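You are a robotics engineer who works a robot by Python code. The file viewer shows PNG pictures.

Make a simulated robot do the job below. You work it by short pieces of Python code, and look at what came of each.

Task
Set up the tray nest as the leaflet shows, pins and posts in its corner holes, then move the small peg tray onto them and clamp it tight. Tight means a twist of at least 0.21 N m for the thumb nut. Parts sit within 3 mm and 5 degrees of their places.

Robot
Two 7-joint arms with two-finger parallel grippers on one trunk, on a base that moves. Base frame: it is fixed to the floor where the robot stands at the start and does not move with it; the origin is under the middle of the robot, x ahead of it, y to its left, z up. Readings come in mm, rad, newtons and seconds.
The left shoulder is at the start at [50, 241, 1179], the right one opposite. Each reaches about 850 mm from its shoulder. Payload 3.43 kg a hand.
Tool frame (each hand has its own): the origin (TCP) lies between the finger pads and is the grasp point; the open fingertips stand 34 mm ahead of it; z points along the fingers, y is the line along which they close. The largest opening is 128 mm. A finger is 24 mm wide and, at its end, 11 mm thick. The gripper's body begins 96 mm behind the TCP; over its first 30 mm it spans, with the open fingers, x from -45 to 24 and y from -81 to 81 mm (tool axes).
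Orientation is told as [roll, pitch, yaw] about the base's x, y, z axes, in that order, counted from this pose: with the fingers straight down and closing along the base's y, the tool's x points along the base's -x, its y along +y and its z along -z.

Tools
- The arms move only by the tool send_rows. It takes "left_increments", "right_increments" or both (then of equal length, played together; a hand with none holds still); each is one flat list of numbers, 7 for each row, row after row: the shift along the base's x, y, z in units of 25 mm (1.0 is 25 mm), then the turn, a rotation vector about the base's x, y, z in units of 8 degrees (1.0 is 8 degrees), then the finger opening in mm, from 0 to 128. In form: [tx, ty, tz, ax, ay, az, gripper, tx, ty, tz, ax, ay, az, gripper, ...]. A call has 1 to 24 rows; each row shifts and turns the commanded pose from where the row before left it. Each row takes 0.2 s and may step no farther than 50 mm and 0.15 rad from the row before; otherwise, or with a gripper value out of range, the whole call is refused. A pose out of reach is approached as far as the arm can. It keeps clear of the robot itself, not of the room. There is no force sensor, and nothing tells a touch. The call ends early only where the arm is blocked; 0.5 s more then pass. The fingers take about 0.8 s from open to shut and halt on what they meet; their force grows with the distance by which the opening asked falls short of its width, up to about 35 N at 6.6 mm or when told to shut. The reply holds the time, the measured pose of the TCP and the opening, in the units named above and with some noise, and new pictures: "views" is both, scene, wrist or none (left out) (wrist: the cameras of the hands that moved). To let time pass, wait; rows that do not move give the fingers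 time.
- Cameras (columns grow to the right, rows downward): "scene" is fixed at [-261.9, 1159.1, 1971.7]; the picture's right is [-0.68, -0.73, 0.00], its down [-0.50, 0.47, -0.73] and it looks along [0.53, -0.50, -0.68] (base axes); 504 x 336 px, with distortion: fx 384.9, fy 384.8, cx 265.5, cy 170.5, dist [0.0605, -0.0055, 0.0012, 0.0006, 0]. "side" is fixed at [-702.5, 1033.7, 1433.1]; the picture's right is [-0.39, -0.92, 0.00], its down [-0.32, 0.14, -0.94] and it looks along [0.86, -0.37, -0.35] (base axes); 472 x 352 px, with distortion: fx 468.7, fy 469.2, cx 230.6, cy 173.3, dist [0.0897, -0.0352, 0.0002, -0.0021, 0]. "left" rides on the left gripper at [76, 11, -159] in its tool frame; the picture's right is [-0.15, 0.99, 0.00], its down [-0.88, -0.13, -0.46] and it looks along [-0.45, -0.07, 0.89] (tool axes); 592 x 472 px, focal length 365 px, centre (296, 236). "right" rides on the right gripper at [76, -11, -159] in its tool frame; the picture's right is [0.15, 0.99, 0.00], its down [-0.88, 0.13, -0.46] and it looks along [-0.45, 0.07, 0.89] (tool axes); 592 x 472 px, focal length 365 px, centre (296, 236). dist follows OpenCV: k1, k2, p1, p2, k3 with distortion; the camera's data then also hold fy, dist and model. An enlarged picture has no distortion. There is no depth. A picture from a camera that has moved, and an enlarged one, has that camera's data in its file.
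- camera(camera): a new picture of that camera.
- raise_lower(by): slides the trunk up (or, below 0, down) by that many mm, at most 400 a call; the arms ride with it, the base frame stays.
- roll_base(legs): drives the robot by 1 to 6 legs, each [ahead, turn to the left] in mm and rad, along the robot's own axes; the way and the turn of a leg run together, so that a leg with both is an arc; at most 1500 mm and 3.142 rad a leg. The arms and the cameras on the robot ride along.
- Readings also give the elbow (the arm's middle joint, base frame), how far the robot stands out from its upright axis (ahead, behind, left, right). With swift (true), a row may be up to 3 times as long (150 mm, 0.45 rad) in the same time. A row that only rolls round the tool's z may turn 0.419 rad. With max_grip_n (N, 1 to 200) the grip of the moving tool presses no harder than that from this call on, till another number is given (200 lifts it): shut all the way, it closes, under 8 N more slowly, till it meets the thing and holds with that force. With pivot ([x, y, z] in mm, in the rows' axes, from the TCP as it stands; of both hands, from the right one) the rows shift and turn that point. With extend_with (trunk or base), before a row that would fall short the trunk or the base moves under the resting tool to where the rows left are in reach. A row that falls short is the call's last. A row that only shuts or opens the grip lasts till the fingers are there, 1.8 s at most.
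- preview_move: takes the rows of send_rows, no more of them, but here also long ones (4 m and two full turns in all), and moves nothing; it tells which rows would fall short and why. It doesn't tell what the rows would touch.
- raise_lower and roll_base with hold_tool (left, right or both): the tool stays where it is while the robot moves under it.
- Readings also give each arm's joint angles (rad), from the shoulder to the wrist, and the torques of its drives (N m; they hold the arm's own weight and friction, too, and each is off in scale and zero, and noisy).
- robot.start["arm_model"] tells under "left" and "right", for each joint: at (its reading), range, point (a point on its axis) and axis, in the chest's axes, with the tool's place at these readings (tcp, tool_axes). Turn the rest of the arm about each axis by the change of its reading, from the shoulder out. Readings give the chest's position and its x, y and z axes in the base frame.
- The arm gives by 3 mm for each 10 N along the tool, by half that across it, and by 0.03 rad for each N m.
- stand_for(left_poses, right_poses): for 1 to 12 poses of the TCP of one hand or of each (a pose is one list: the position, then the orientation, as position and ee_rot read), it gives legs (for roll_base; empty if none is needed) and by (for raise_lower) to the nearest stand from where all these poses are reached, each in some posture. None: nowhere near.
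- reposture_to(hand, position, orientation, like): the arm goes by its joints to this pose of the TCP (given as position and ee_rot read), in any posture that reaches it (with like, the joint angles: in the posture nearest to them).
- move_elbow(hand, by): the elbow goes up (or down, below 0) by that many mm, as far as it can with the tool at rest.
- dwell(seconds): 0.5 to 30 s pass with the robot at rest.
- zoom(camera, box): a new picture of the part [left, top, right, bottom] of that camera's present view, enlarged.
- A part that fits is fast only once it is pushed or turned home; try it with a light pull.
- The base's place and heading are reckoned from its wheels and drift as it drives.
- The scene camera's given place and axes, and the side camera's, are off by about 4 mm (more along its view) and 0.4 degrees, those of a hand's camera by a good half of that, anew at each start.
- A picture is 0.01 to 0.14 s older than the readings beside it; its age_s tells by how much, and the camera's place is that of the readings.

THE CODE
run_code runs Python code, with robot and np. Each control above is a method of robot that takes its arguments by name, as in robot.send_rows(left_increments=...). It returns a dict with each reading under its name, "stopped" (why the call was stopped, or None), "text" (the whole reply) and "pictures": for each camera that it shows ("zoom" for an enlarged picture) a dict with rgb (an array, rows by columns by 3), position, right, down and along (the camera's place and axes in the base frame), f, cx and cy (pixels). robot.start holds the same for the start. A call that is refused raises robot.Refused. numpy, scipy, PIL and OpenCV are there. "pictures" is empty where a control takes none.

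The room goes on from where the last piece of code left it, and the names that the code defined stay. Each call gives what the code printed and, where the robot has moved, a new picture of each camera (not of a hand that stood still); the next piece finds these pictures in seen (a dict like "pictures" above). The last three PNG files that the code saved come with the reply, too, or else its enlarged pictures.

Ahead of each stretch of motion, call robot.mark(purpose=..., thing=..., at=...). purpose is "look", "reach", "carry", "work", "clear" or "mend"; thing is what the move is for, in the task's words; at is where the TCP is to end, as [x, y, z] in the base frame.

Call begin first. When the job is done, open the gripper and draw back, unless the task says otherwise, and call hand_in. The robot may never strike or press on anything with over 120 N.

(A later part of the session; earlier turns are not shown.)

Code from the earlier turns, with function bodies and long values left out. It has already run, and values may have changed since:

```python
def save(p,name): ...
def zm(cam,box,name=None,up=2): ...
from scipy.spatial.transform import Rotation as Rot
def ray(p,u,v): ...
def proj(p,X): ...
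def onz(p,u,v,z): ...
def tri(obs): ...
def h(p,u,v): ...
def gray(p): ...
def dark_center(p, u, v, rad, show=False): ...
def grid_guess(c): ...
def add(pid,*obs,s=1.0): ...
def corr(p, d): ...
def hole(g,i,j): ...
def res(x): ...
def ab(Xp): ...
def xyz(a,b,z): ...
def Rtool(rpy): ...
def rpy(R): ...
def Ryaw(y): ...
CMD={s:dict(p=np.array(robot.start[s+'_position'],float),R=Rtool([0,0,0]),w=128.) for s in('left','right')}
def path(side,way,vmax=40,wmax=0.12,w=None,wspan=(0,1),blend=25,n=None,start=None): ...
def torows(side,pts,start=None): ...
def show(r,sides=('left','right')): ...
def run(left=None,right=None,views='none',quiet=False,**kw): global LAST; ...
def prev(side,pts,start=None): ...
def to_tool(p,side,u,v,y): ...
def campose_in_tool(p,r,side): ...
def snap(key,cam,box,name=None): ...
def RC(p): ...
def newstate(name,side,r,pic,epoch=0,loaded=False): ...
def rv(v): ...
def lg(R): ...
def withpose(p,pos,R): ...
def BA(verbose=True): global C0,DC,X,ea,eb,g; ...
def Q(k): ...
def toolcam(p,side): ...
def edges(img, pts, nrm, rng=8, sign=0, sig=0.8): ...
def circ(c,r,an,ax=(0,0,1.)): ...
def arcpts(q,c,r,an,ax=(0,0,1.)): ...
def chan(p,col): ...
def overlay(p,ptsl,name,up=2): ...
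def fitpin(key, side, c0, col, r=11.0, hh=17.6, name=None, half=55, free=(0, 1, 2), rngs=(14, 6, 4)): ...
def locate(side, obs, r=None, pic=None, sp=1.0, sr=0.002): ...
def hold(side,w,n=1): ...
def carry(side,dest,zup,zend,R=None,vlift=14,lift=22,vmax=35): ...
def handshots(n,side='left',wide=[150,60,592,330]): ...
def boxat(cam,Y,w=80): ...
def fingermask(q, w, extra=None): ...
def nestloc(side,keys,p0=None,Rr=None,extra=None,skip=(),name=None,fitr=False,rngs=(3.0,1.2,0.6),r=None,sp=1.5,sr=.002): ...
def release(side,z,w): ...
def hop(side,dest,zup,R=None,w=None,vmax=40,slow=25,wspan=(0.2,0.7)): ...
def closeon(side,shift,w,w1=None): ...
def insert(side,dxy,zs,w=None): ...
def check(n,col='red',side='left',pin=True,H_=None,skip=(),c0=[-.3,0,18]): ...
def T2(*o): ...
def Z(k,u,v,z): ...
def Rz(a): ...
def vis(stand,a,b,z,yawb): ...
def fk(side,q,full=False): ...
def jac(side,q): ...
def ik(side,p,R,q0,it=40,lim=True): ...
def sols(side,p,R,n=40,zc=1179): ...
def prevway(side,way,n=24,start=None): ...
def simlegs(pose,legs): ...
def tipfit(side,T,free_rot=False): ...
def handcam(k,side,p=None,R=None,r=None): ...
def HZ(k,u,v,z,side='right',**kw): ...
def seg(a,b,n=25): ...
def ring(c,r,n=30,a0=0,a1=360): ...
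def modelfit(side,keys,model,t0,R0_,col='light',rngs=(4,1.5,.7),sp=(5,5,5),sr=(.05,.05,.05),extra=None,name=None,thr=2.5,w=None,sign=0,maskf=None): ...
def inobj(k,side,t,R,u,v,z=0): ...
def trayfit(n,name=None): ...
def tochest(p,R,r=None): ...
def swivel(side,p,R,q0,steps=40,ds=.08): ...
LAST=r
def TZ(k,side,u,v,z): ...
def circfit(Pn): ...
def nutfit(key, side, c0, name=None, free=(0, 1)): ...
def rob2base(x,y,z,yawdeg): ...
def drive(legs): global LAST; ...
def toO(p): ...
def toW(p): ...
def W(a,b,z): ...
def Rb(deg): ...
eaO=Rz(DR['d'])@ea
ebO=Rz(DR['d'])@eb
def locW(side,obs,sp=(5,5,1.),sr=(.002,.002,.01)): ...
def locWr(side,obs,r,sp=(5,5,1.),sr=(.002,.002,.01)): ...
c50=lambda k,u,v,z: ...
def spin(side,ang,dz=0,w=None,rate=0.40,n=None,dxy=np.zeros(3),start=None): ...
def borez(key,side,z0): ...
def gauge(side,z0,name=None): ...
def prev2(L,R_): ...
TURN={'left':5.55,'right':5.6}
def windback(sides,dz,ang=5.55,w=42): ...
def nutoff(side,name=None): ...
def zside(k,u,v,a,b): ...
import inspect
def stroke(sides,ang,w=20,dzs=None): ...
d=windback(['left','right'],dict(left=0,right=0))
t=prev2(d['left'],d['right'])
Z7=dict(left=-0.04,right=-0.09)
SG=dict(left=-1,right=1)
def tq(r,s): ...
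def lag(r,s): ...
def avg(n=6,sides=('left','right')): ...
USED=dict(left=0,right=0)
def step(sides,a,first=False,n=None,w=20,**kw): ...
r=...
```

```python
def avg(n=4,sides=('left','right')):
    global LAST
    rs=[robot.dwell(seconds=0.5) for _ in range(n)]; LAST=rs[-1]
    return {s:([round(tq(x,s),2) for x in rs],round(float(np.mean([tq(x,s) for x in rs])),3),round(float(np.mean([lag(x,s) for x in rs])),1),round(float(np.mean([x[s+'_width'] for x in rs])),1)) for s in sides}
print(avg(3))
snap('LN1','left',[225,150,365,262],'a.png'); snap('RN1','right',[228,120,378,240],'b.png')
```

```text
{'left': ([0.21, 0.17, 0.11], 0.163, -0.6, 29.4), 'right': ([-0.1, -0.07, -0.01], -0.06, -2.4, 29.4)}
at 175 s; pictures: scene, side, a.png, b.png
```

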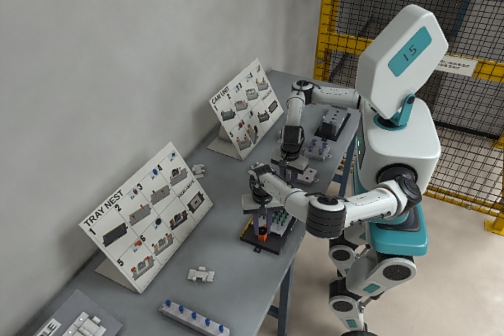

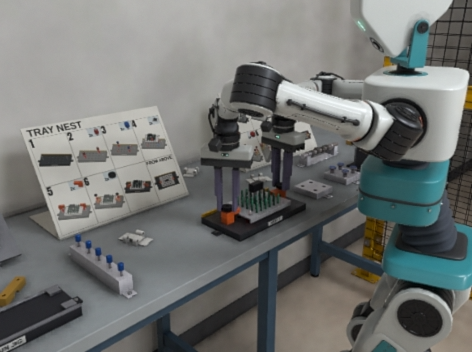

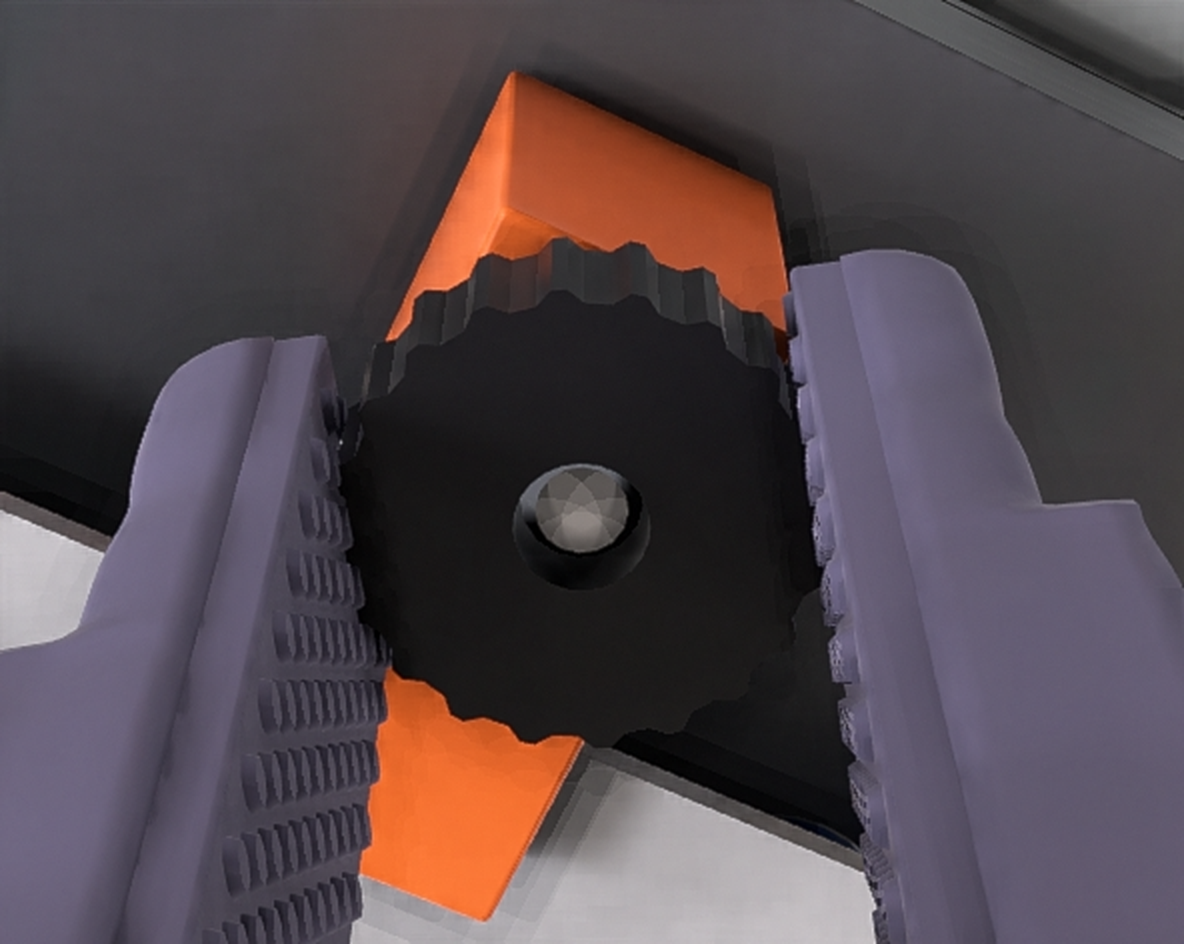

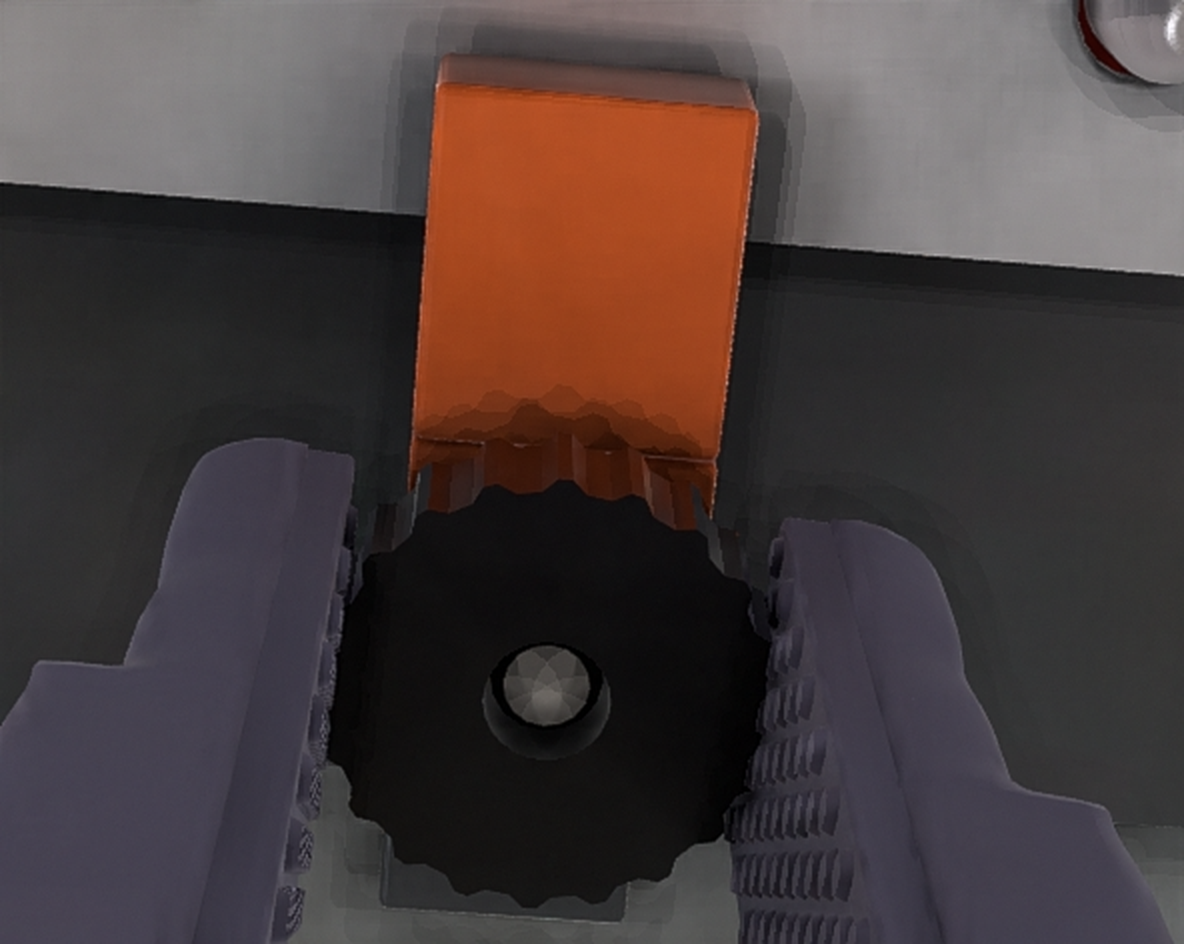

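```python
robot.mark(purpose='work',thing='right thumb nut',at=[float(x) for x in CMD['right']['p']-[0,0,0.3]])
for i in range(4):
    r=step(['right'],0.59,max_grip_n=15)
    if r['stopped'] or tq(r,'right')>0.14 or lag(r,'right')>3: break
print(gauge('left',917.8), gauge('right',917.9,'a.png'))
snap('RN2','right',[228,120,378,240],'b.png')
print(LAST["left joints allow a turn about the tool's z of"],LAST["right joints allow a turn about the tool's z of"])
```

```text
t 175.6 {'left': (3.16, 0.04, np.float64(-0.6), 29.4), 'right': (3.75, 0.25, np.float64(3.2), 30.0)} None
(np.float64(917.8), np.float64(-0.4), np.float64(34.4)) (np.float64(920.85), np.float64(-0.0), np.float64(1.9))
Traceback (most recent call last):
  File "code100", line 7, in <module>
    print(LAST["left joints allow a turn about the tool's z of"],LAST["right joints allow a turn about the tool's z of"])
          ~~~~^^^^^^^^^^^^^^^^^^^^^^^^^^^^^^^^^^^^^^^^^^^^^^^^^^
KeyError: "left joints allow a turn about the tool's z of"
at 176 s; pictures: scene, right, side, a.png, b.png
```

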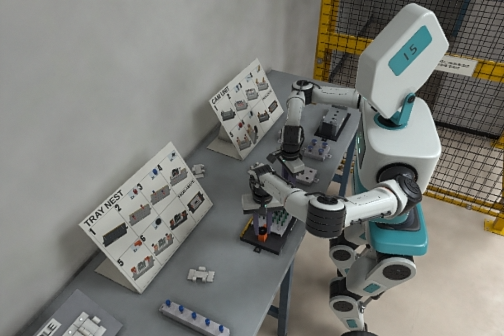

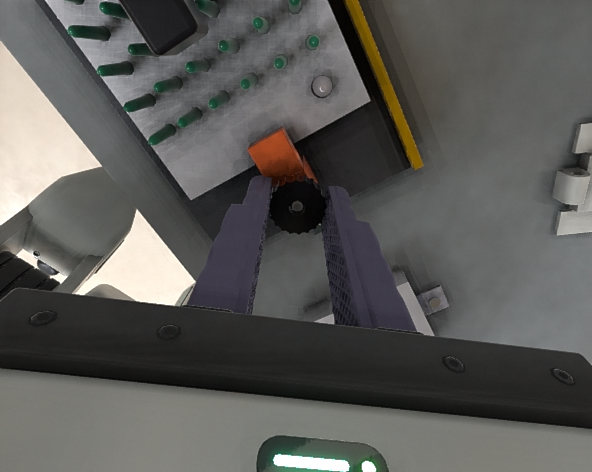

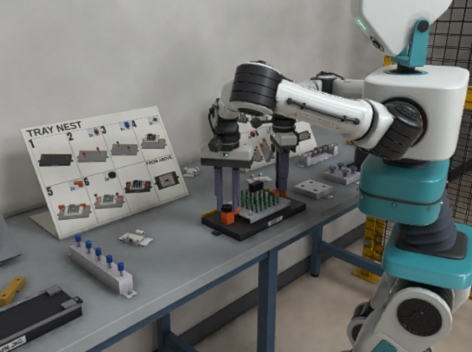

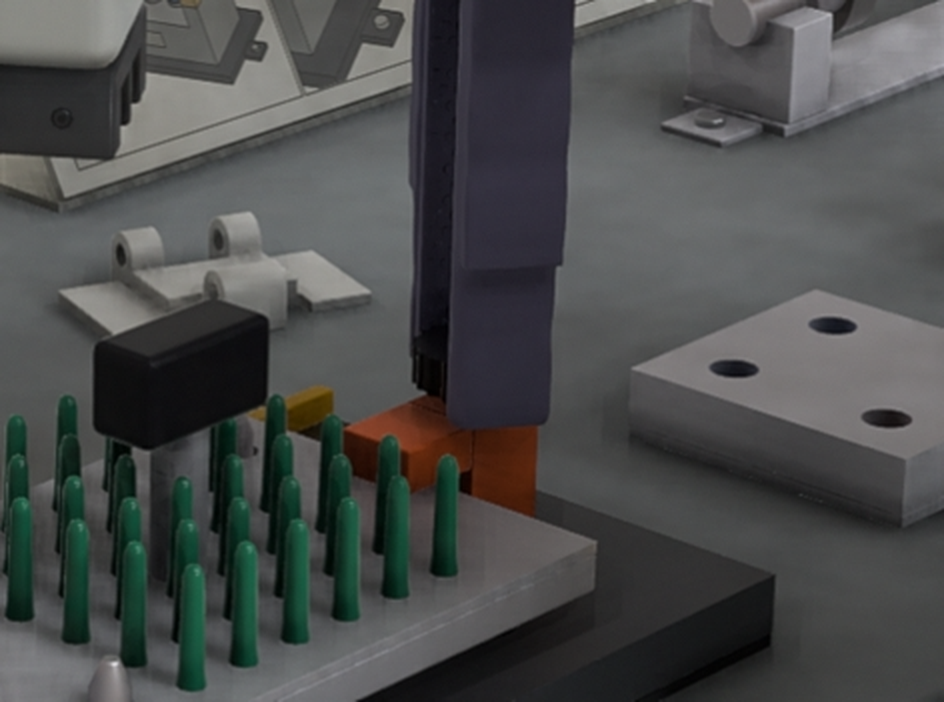

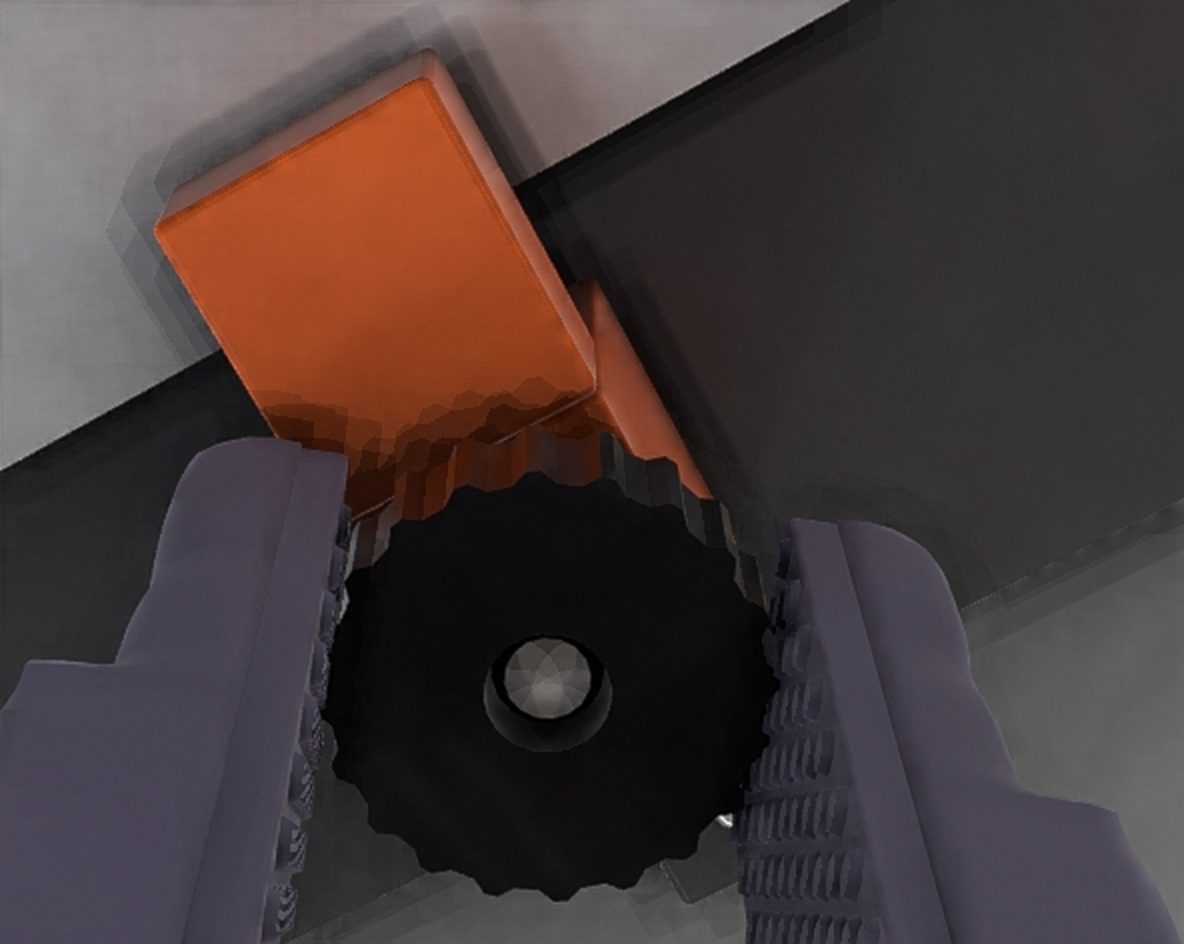

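```python
robot.mark(purpose='work',thing='thumb nuts',at=[float(x) for x in CMD['left']['p']])
r=step(['left','right'],0.15,first=True,n=2,w=0,max_grip_n=30)
snap('LN3','left',[225,150,365,262],'a.png'); snap('RN3','right',[228,120,378,240],'b.png')
show(r)
```

```text
t 177.0 {'left': (3.31, 0.25, np.float64(12.4), 28.6), 'right': (3.9, 0.56, np.float64(17.2), 30.4)} None
left t 177.0 pos [334.0, 591.3, 941.2] err [ 1.05  0.23 -0.93] rot [0.001, -0.009, -0.723] rerr(mrad) [-5. -7. 12.] w 28.6
   q [-1.093, 2.409, 0.949, 1.864, 1.847, -1.201, -0.457] tau [12.21, 1.44, 4.2, -2.63, -1.09, -1.13, -0.29] elbow [53.3, 650.8, 1276.9] chest [131.8, 142.0, 1176.1]
right t 177.0 pos [418.9, 384.5, 939.9] err [-0.71 -0.82 -0.41] rot [-0.001, -0.002, -1.969] rerr(mrad) [-1.  2. 17.] w 30.4
   q [1.499, 0.255, -1.499, 1.822, -1.623, 1.639, 1.093] tau [13.29, 0.02, 6.26, -0.36, -0.42, 0.41, 0.47] elbow [599.7, 144.7, 1158.0] chest [131.8, 142.0, 1176.1]
at 177 s; pictures: scene, right, left, side, a.png, b.png
```

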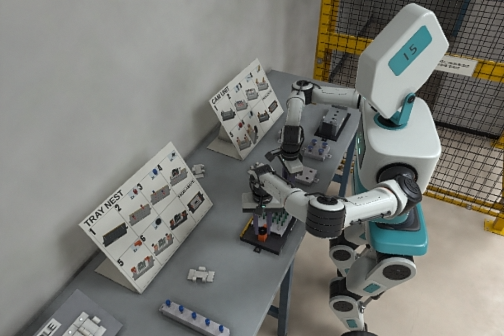

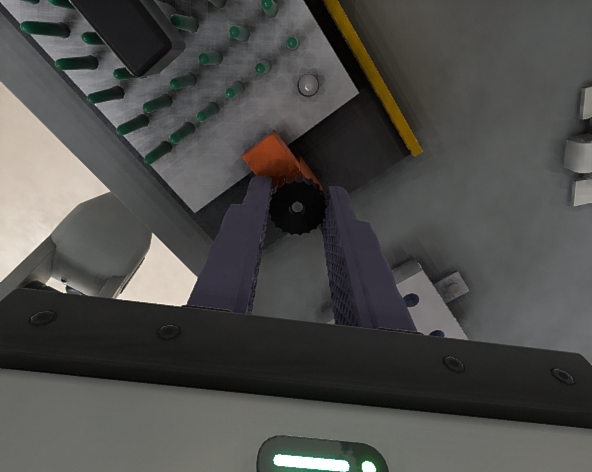

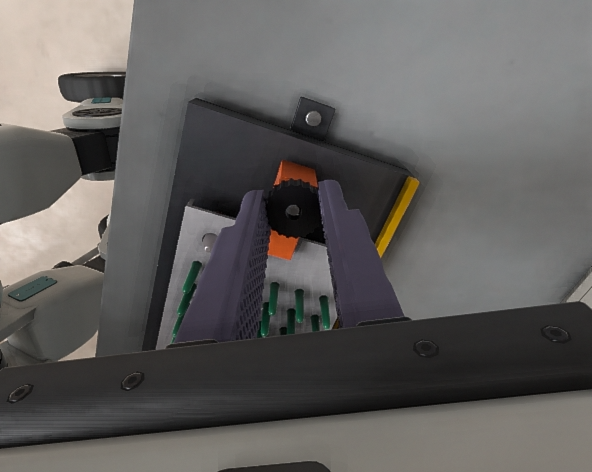

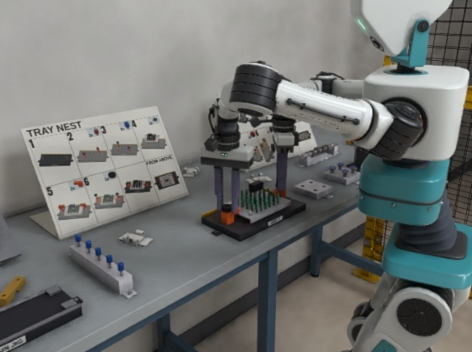

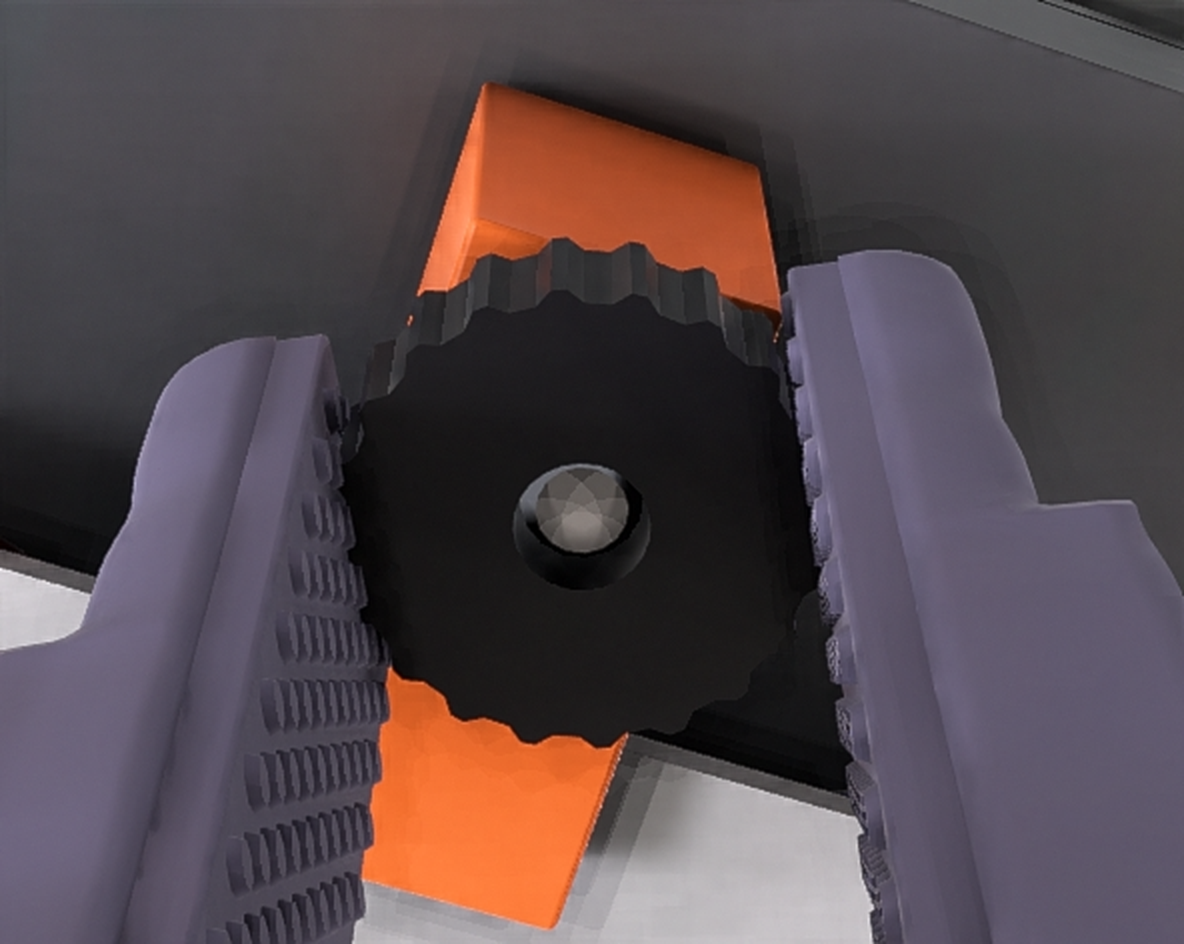

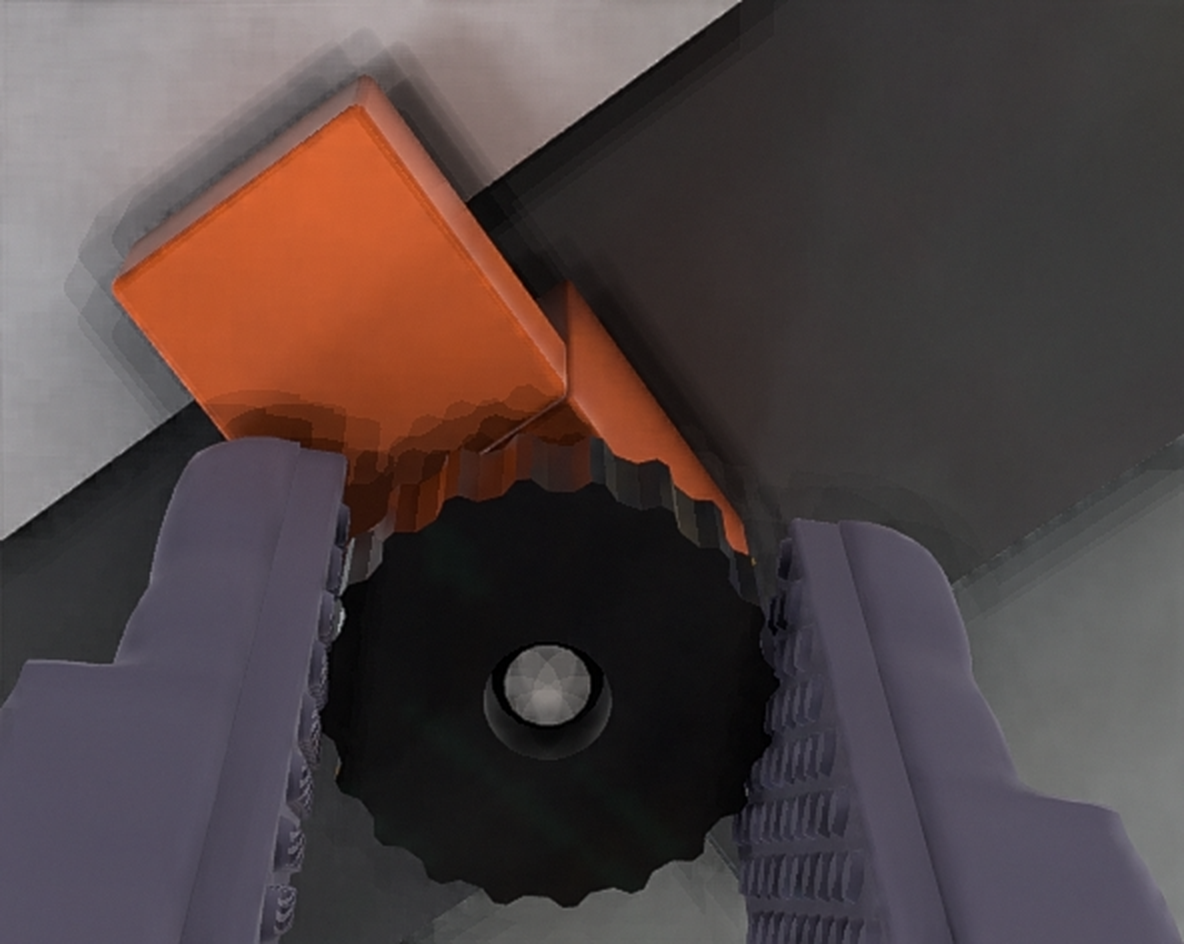

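```python
robot.mark(purpose='work',thing='left thumb nut',at=[float(x) for x in CMD['left']['p']])
r=step(['left'],0.2,n=2,w=0,max_grip_n=30)
snap('LN4','left',[225,150,365,262],'a.png')
show(r); print(gauge('left',917.7,'b.png'))
```

```text
t 177.7 {'left': (3.51, 0.64, np.float64(21.4), 29.1), 'right': (3.9, 0.27, np.float64(10.2), 30.0)} None
left t 177.7 pos [335.1, 592.7, 940.5] err [ 2.15  1.63 -1.59] rot [0.003, -0.009, -0.914] rerr(mrad) [-5. -8. 21.] w 29.1
   q [-1.054, 2.423, 0.904, 1.866, 1.876, -1.173, -0.661] tau [12.12, 2.46, 4.5, -1.92, -0.97, -0.93, -0.68] elbow [56.4, 646.9, 1284.0] chest [132.5, 142.1, 1174.0]
right t 177.7 pos [418.9, 384.5, 939.9] err [-0.71 -0.82 -0.41] rot [-0.002, -0.002, -1.976] rerr(mrad) [-1.  3. 10.] w 30.0
   q [1.501, 0.255, -1.496, 1.822, -1.618, 1.642, 1.1] tau [13.83, 0.56, 5.64, -0.65, -0.52, 0.3, 0.18] elbow [596.4, 140.5, 1157.6] chest [132.5, 142.1, 1174.0]
(np.float64(917.75), np.float64(-0.0), np.float64(30.2))
at 178 s; pictures: scene, left, side, a.png, b.png
```

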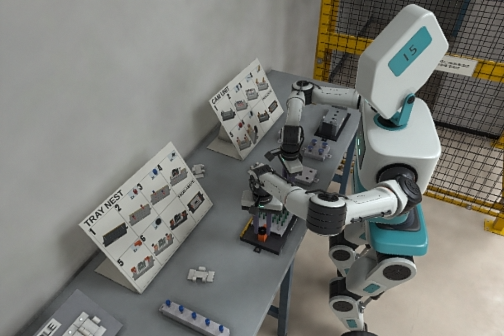

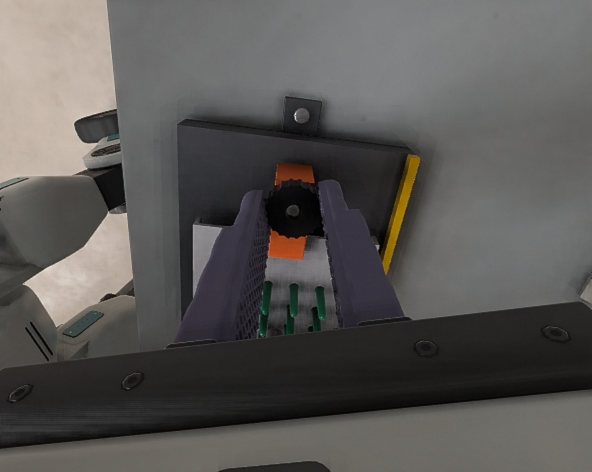

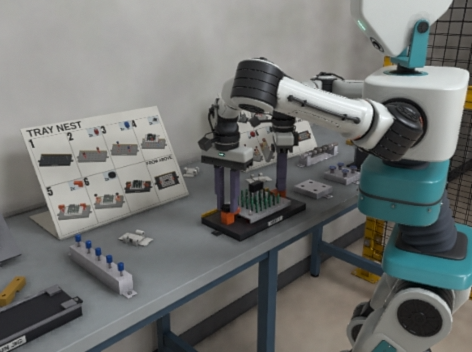

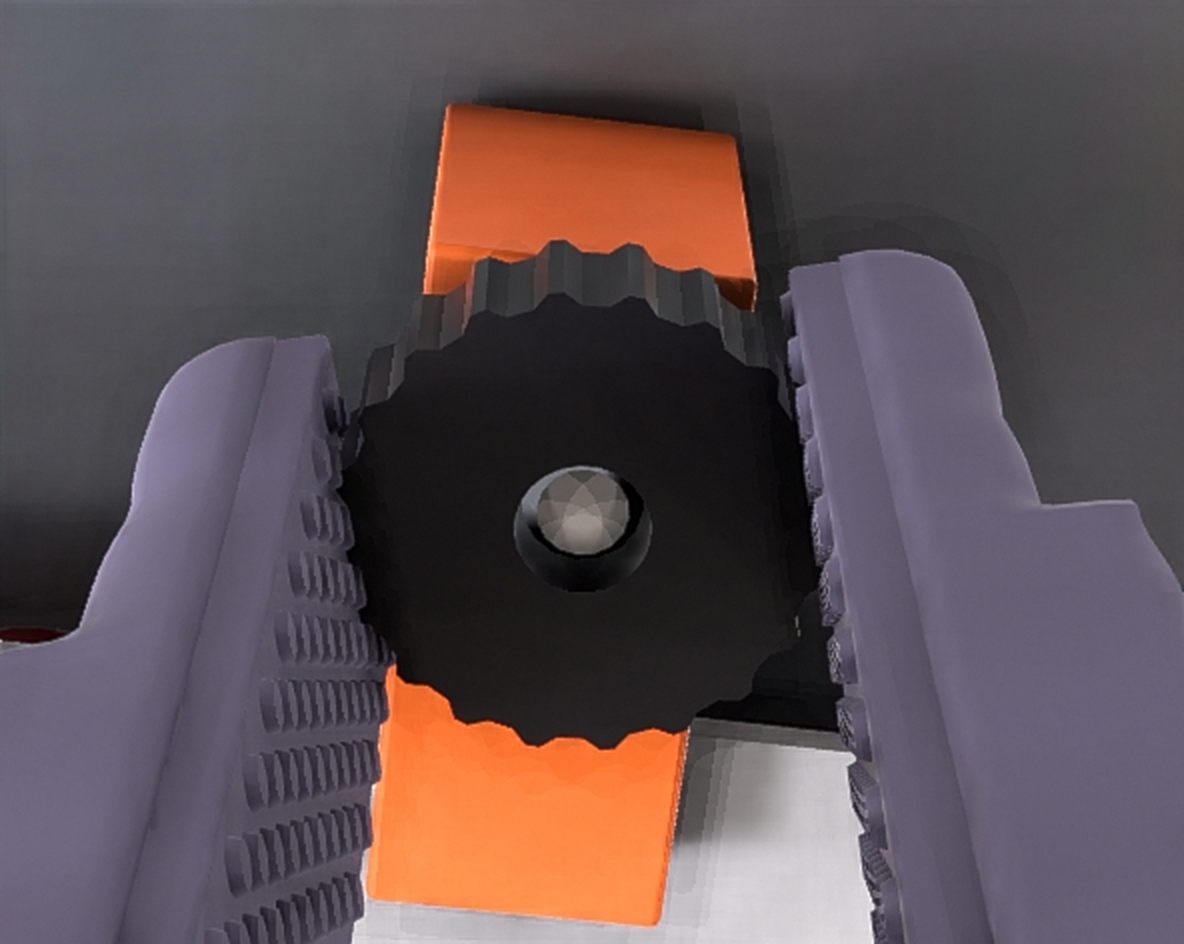

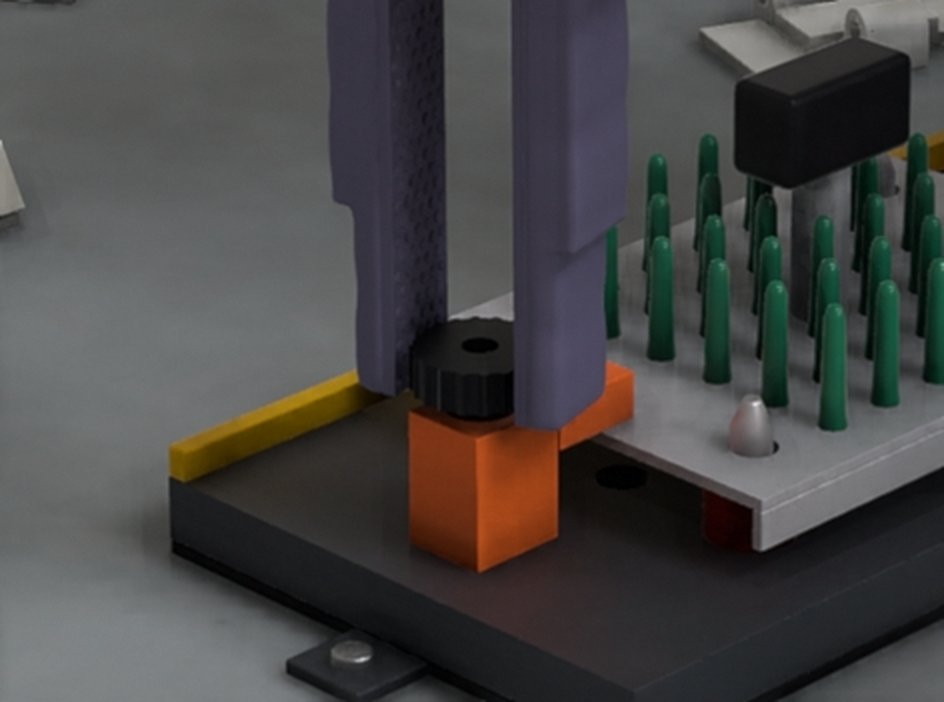

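```python
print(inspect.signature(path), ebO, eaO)
d={}
for s,sg in (('left',1),('right',-1)):
    c=dict(CMD[s]); p=c['p']
    eb=np.r_[ebO[:2],0]
    CMD[s]=dict(c,w=46)
    pts=path(s,[(p+[0,0,65],None),(p+np.array([0,0,135])+sg*eb*25,None)],w=46)
    CMD[s]=c
    d[s]=[(p,c['R'],46)]+pts
n=max(len(v) for v in d.values())
for s in d: d[s]+=[d[s][-1]]*(n-len(d[s]))
for s in d: print(s,[np.round(x[0]-CMD[s]['p'],0).tolist()+[x[2]] for x in d[s]])
t=prev2(d['left'],d['right']); print(t); assert 'short' not in t
robot.mark(purpose='clear',thing='thumb nuts',at=[float(x) for x in d['left'][-1][0]])
r=run(**d,max_grip_n=200)
print(gauge('left',917.7,'a.png'), gauge('right',917.9,'b.png'))
snap('S101','scene',boxat('scene',xyz(0,0,900),100),'c.png')
```

```text
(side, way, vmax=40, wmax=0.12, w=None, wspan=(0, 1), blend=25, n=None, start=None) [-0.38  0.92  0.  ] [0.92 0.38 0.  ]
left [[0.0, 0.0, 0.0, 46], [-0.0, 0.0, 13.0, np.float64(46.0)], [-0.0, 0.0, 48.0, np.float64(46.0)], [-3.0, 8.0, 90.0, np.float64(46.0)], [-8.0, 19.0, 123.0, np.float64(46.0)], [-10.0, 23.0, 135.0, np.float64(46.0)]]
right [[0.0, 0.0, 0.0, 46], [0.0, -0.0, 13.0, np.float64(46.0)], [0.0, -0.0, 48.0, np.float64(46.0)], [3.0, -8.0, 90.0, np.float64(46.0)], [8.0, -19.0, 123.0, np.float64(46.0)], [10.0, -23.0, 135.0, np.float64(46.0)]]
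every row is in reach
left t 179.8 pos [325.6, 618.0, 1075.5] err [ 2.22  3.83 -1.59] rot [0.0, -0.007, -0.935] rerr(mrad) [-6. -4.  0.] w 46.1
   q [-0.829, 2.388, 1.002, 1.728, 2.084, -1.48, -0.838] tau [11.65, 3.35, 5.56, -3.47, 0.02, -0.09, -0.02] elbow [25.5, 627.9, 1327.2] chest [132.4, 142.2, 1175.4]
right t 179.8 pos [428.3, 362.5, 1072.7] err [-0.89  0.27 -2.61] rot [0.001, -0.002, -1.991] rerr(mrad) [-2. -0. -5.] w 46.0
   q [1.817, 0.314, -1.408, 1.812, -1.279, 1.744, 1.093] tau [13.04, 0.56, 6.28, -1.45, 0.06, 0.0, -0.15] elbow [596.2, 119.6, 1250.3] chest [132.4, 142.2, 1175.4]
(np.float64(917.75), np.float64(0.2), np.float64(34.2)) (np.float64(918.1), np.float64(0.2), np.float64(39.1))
at 180 s; pictures: scene, right, left, side, a.png, b.png, c.png
```

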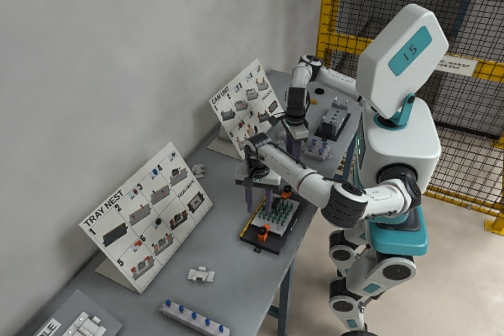

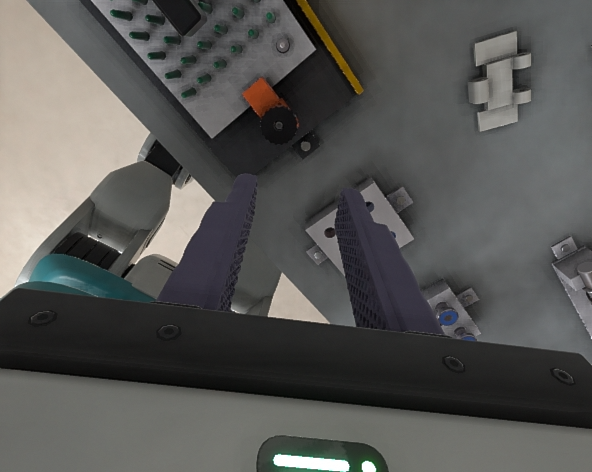

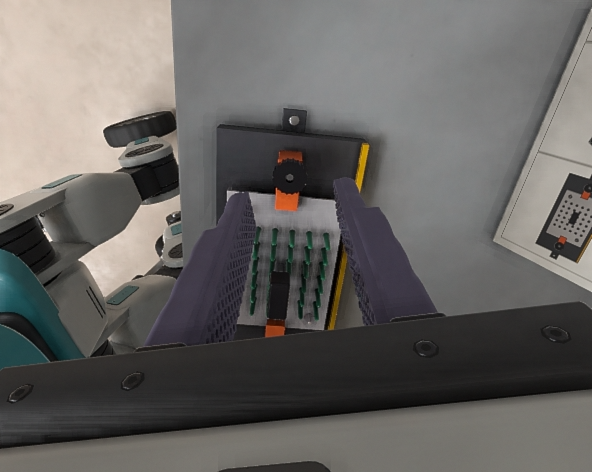

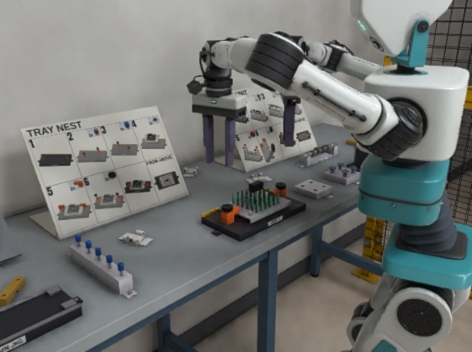

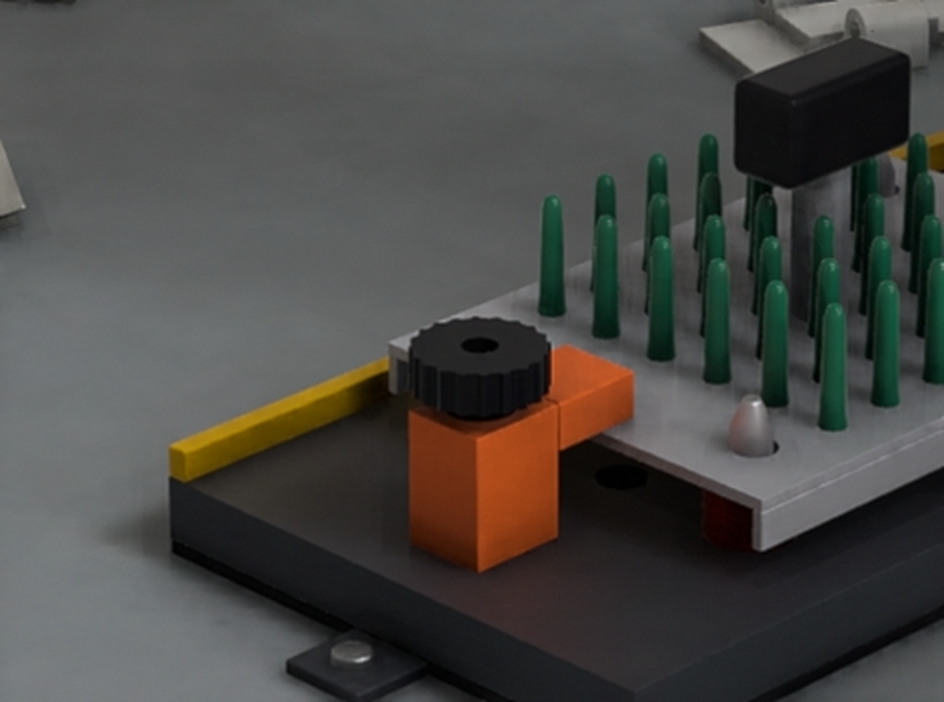

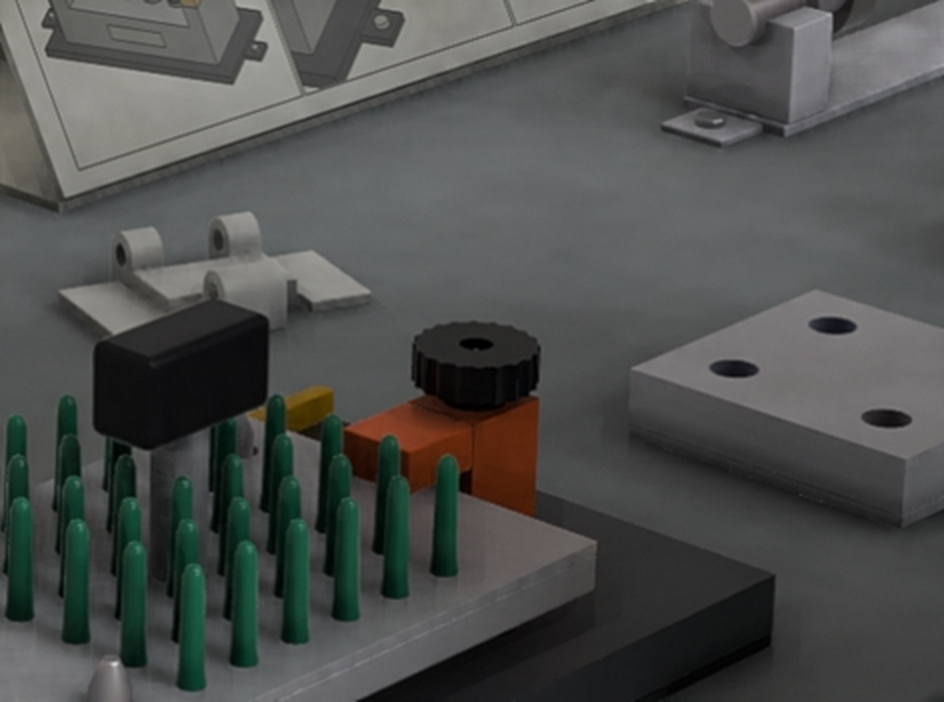

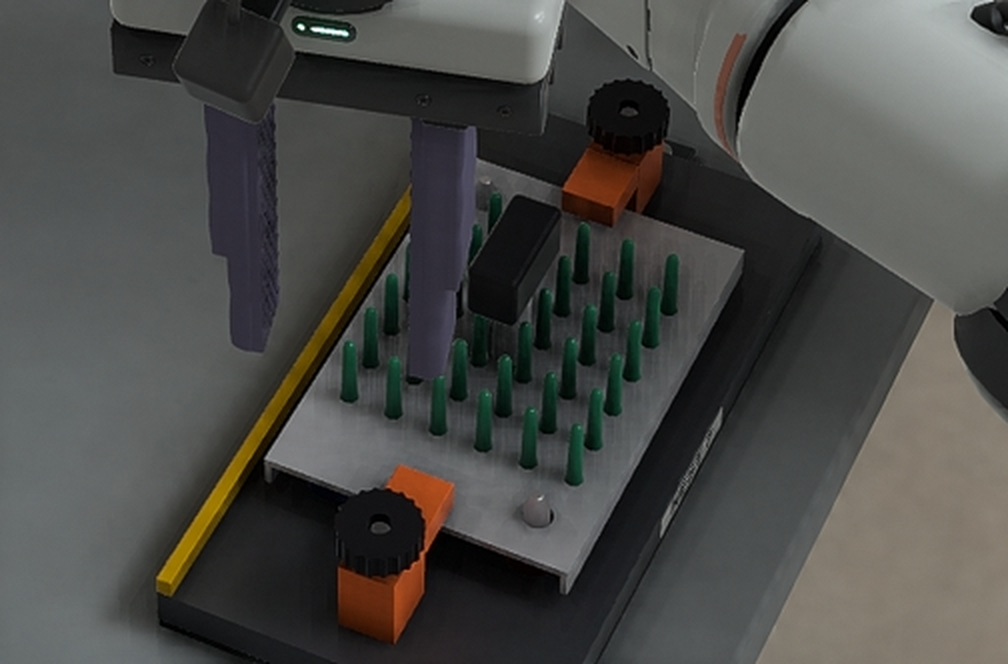

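```python
snap('LF','left',[200,100,400,260],'a.png'); snap('RF','right',[170,10,370,170],'b.png'); snap('DF','side',[20,100,200,235],'c.png')
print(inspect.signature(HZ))
```

```text
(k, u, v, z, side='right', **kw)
at 180 s; pictures: a.png, b.png, c.png
```

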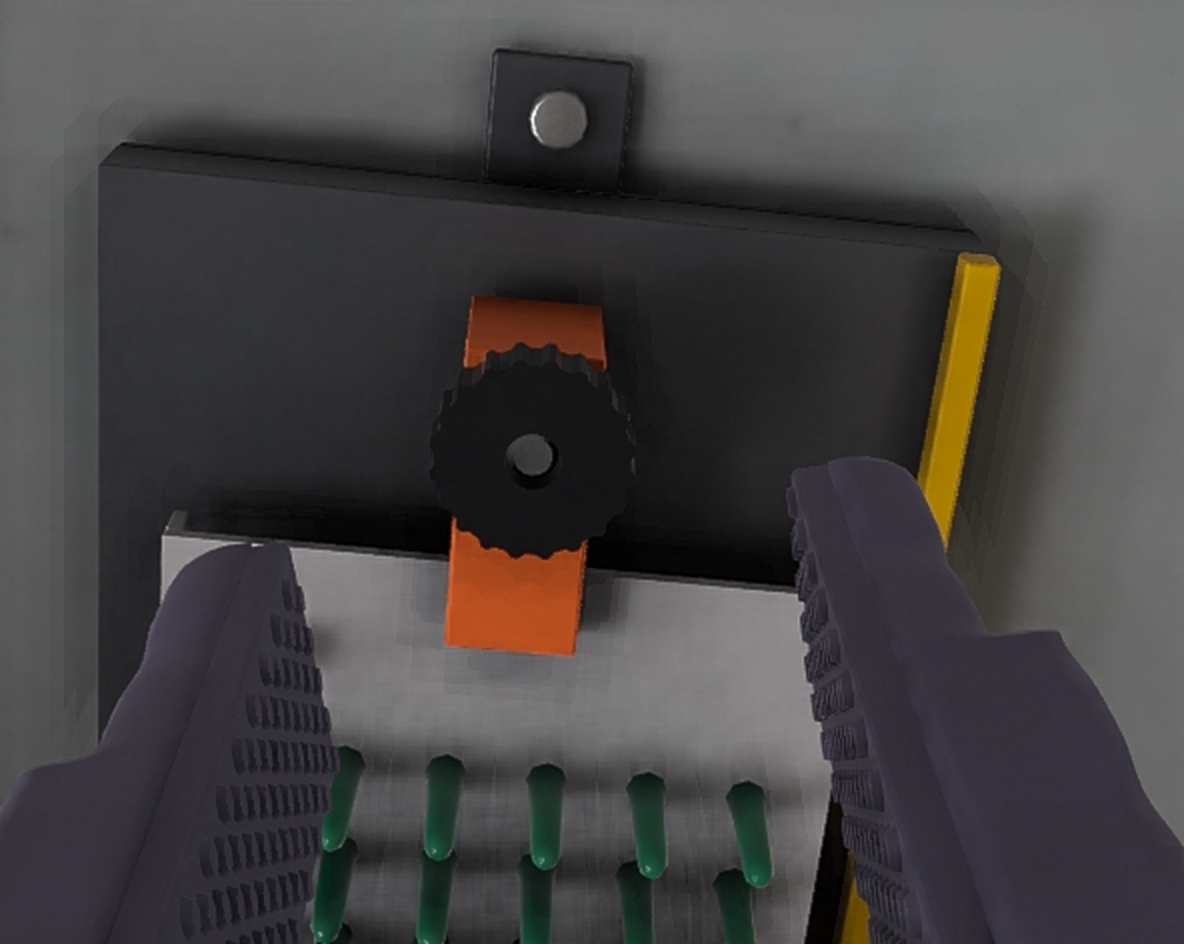

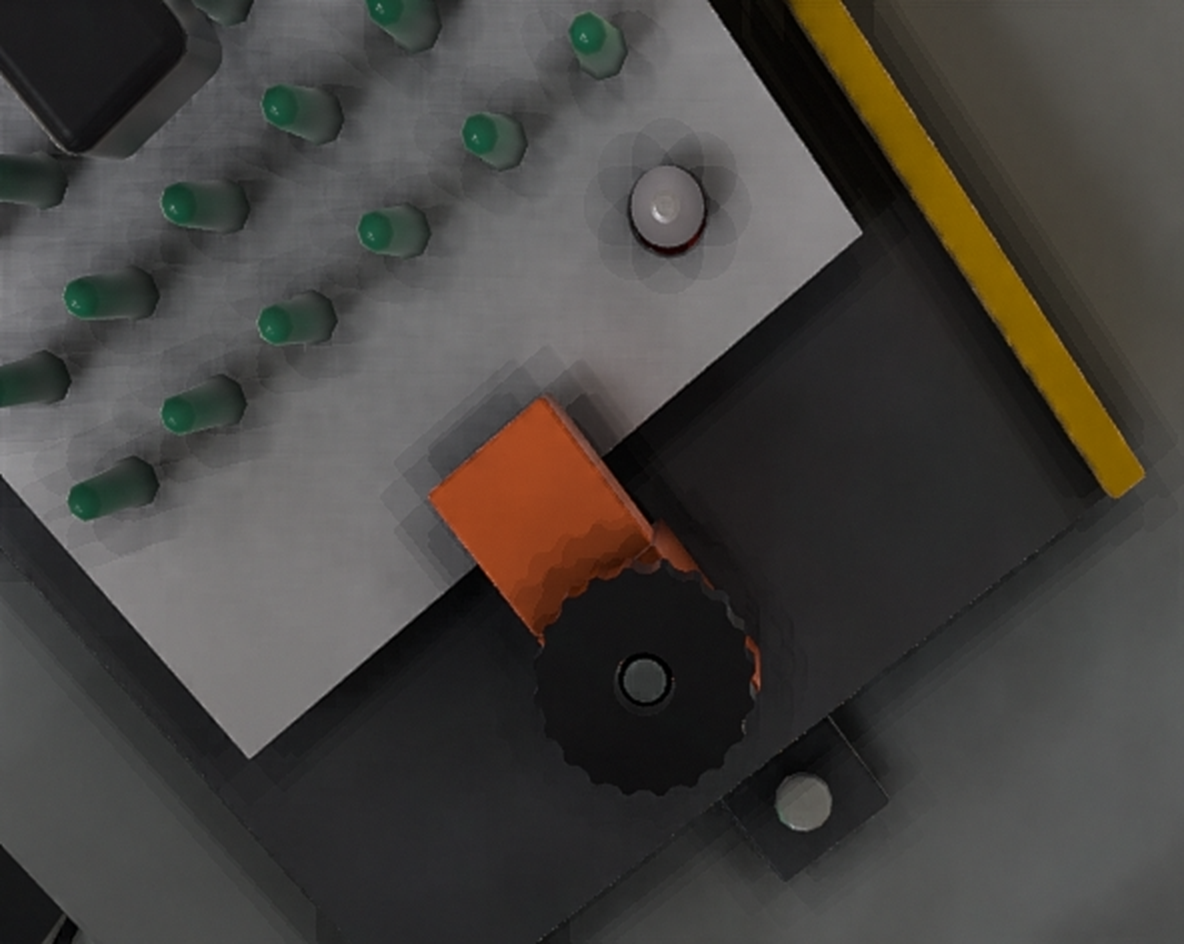

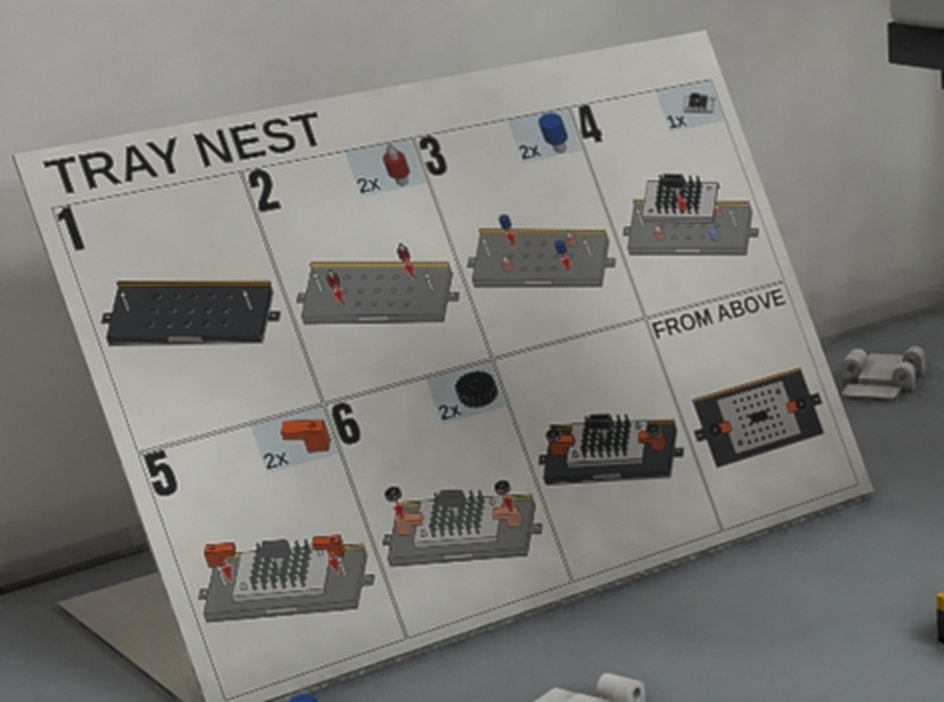

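Request:
hand_in()

```text
Handed in.
```

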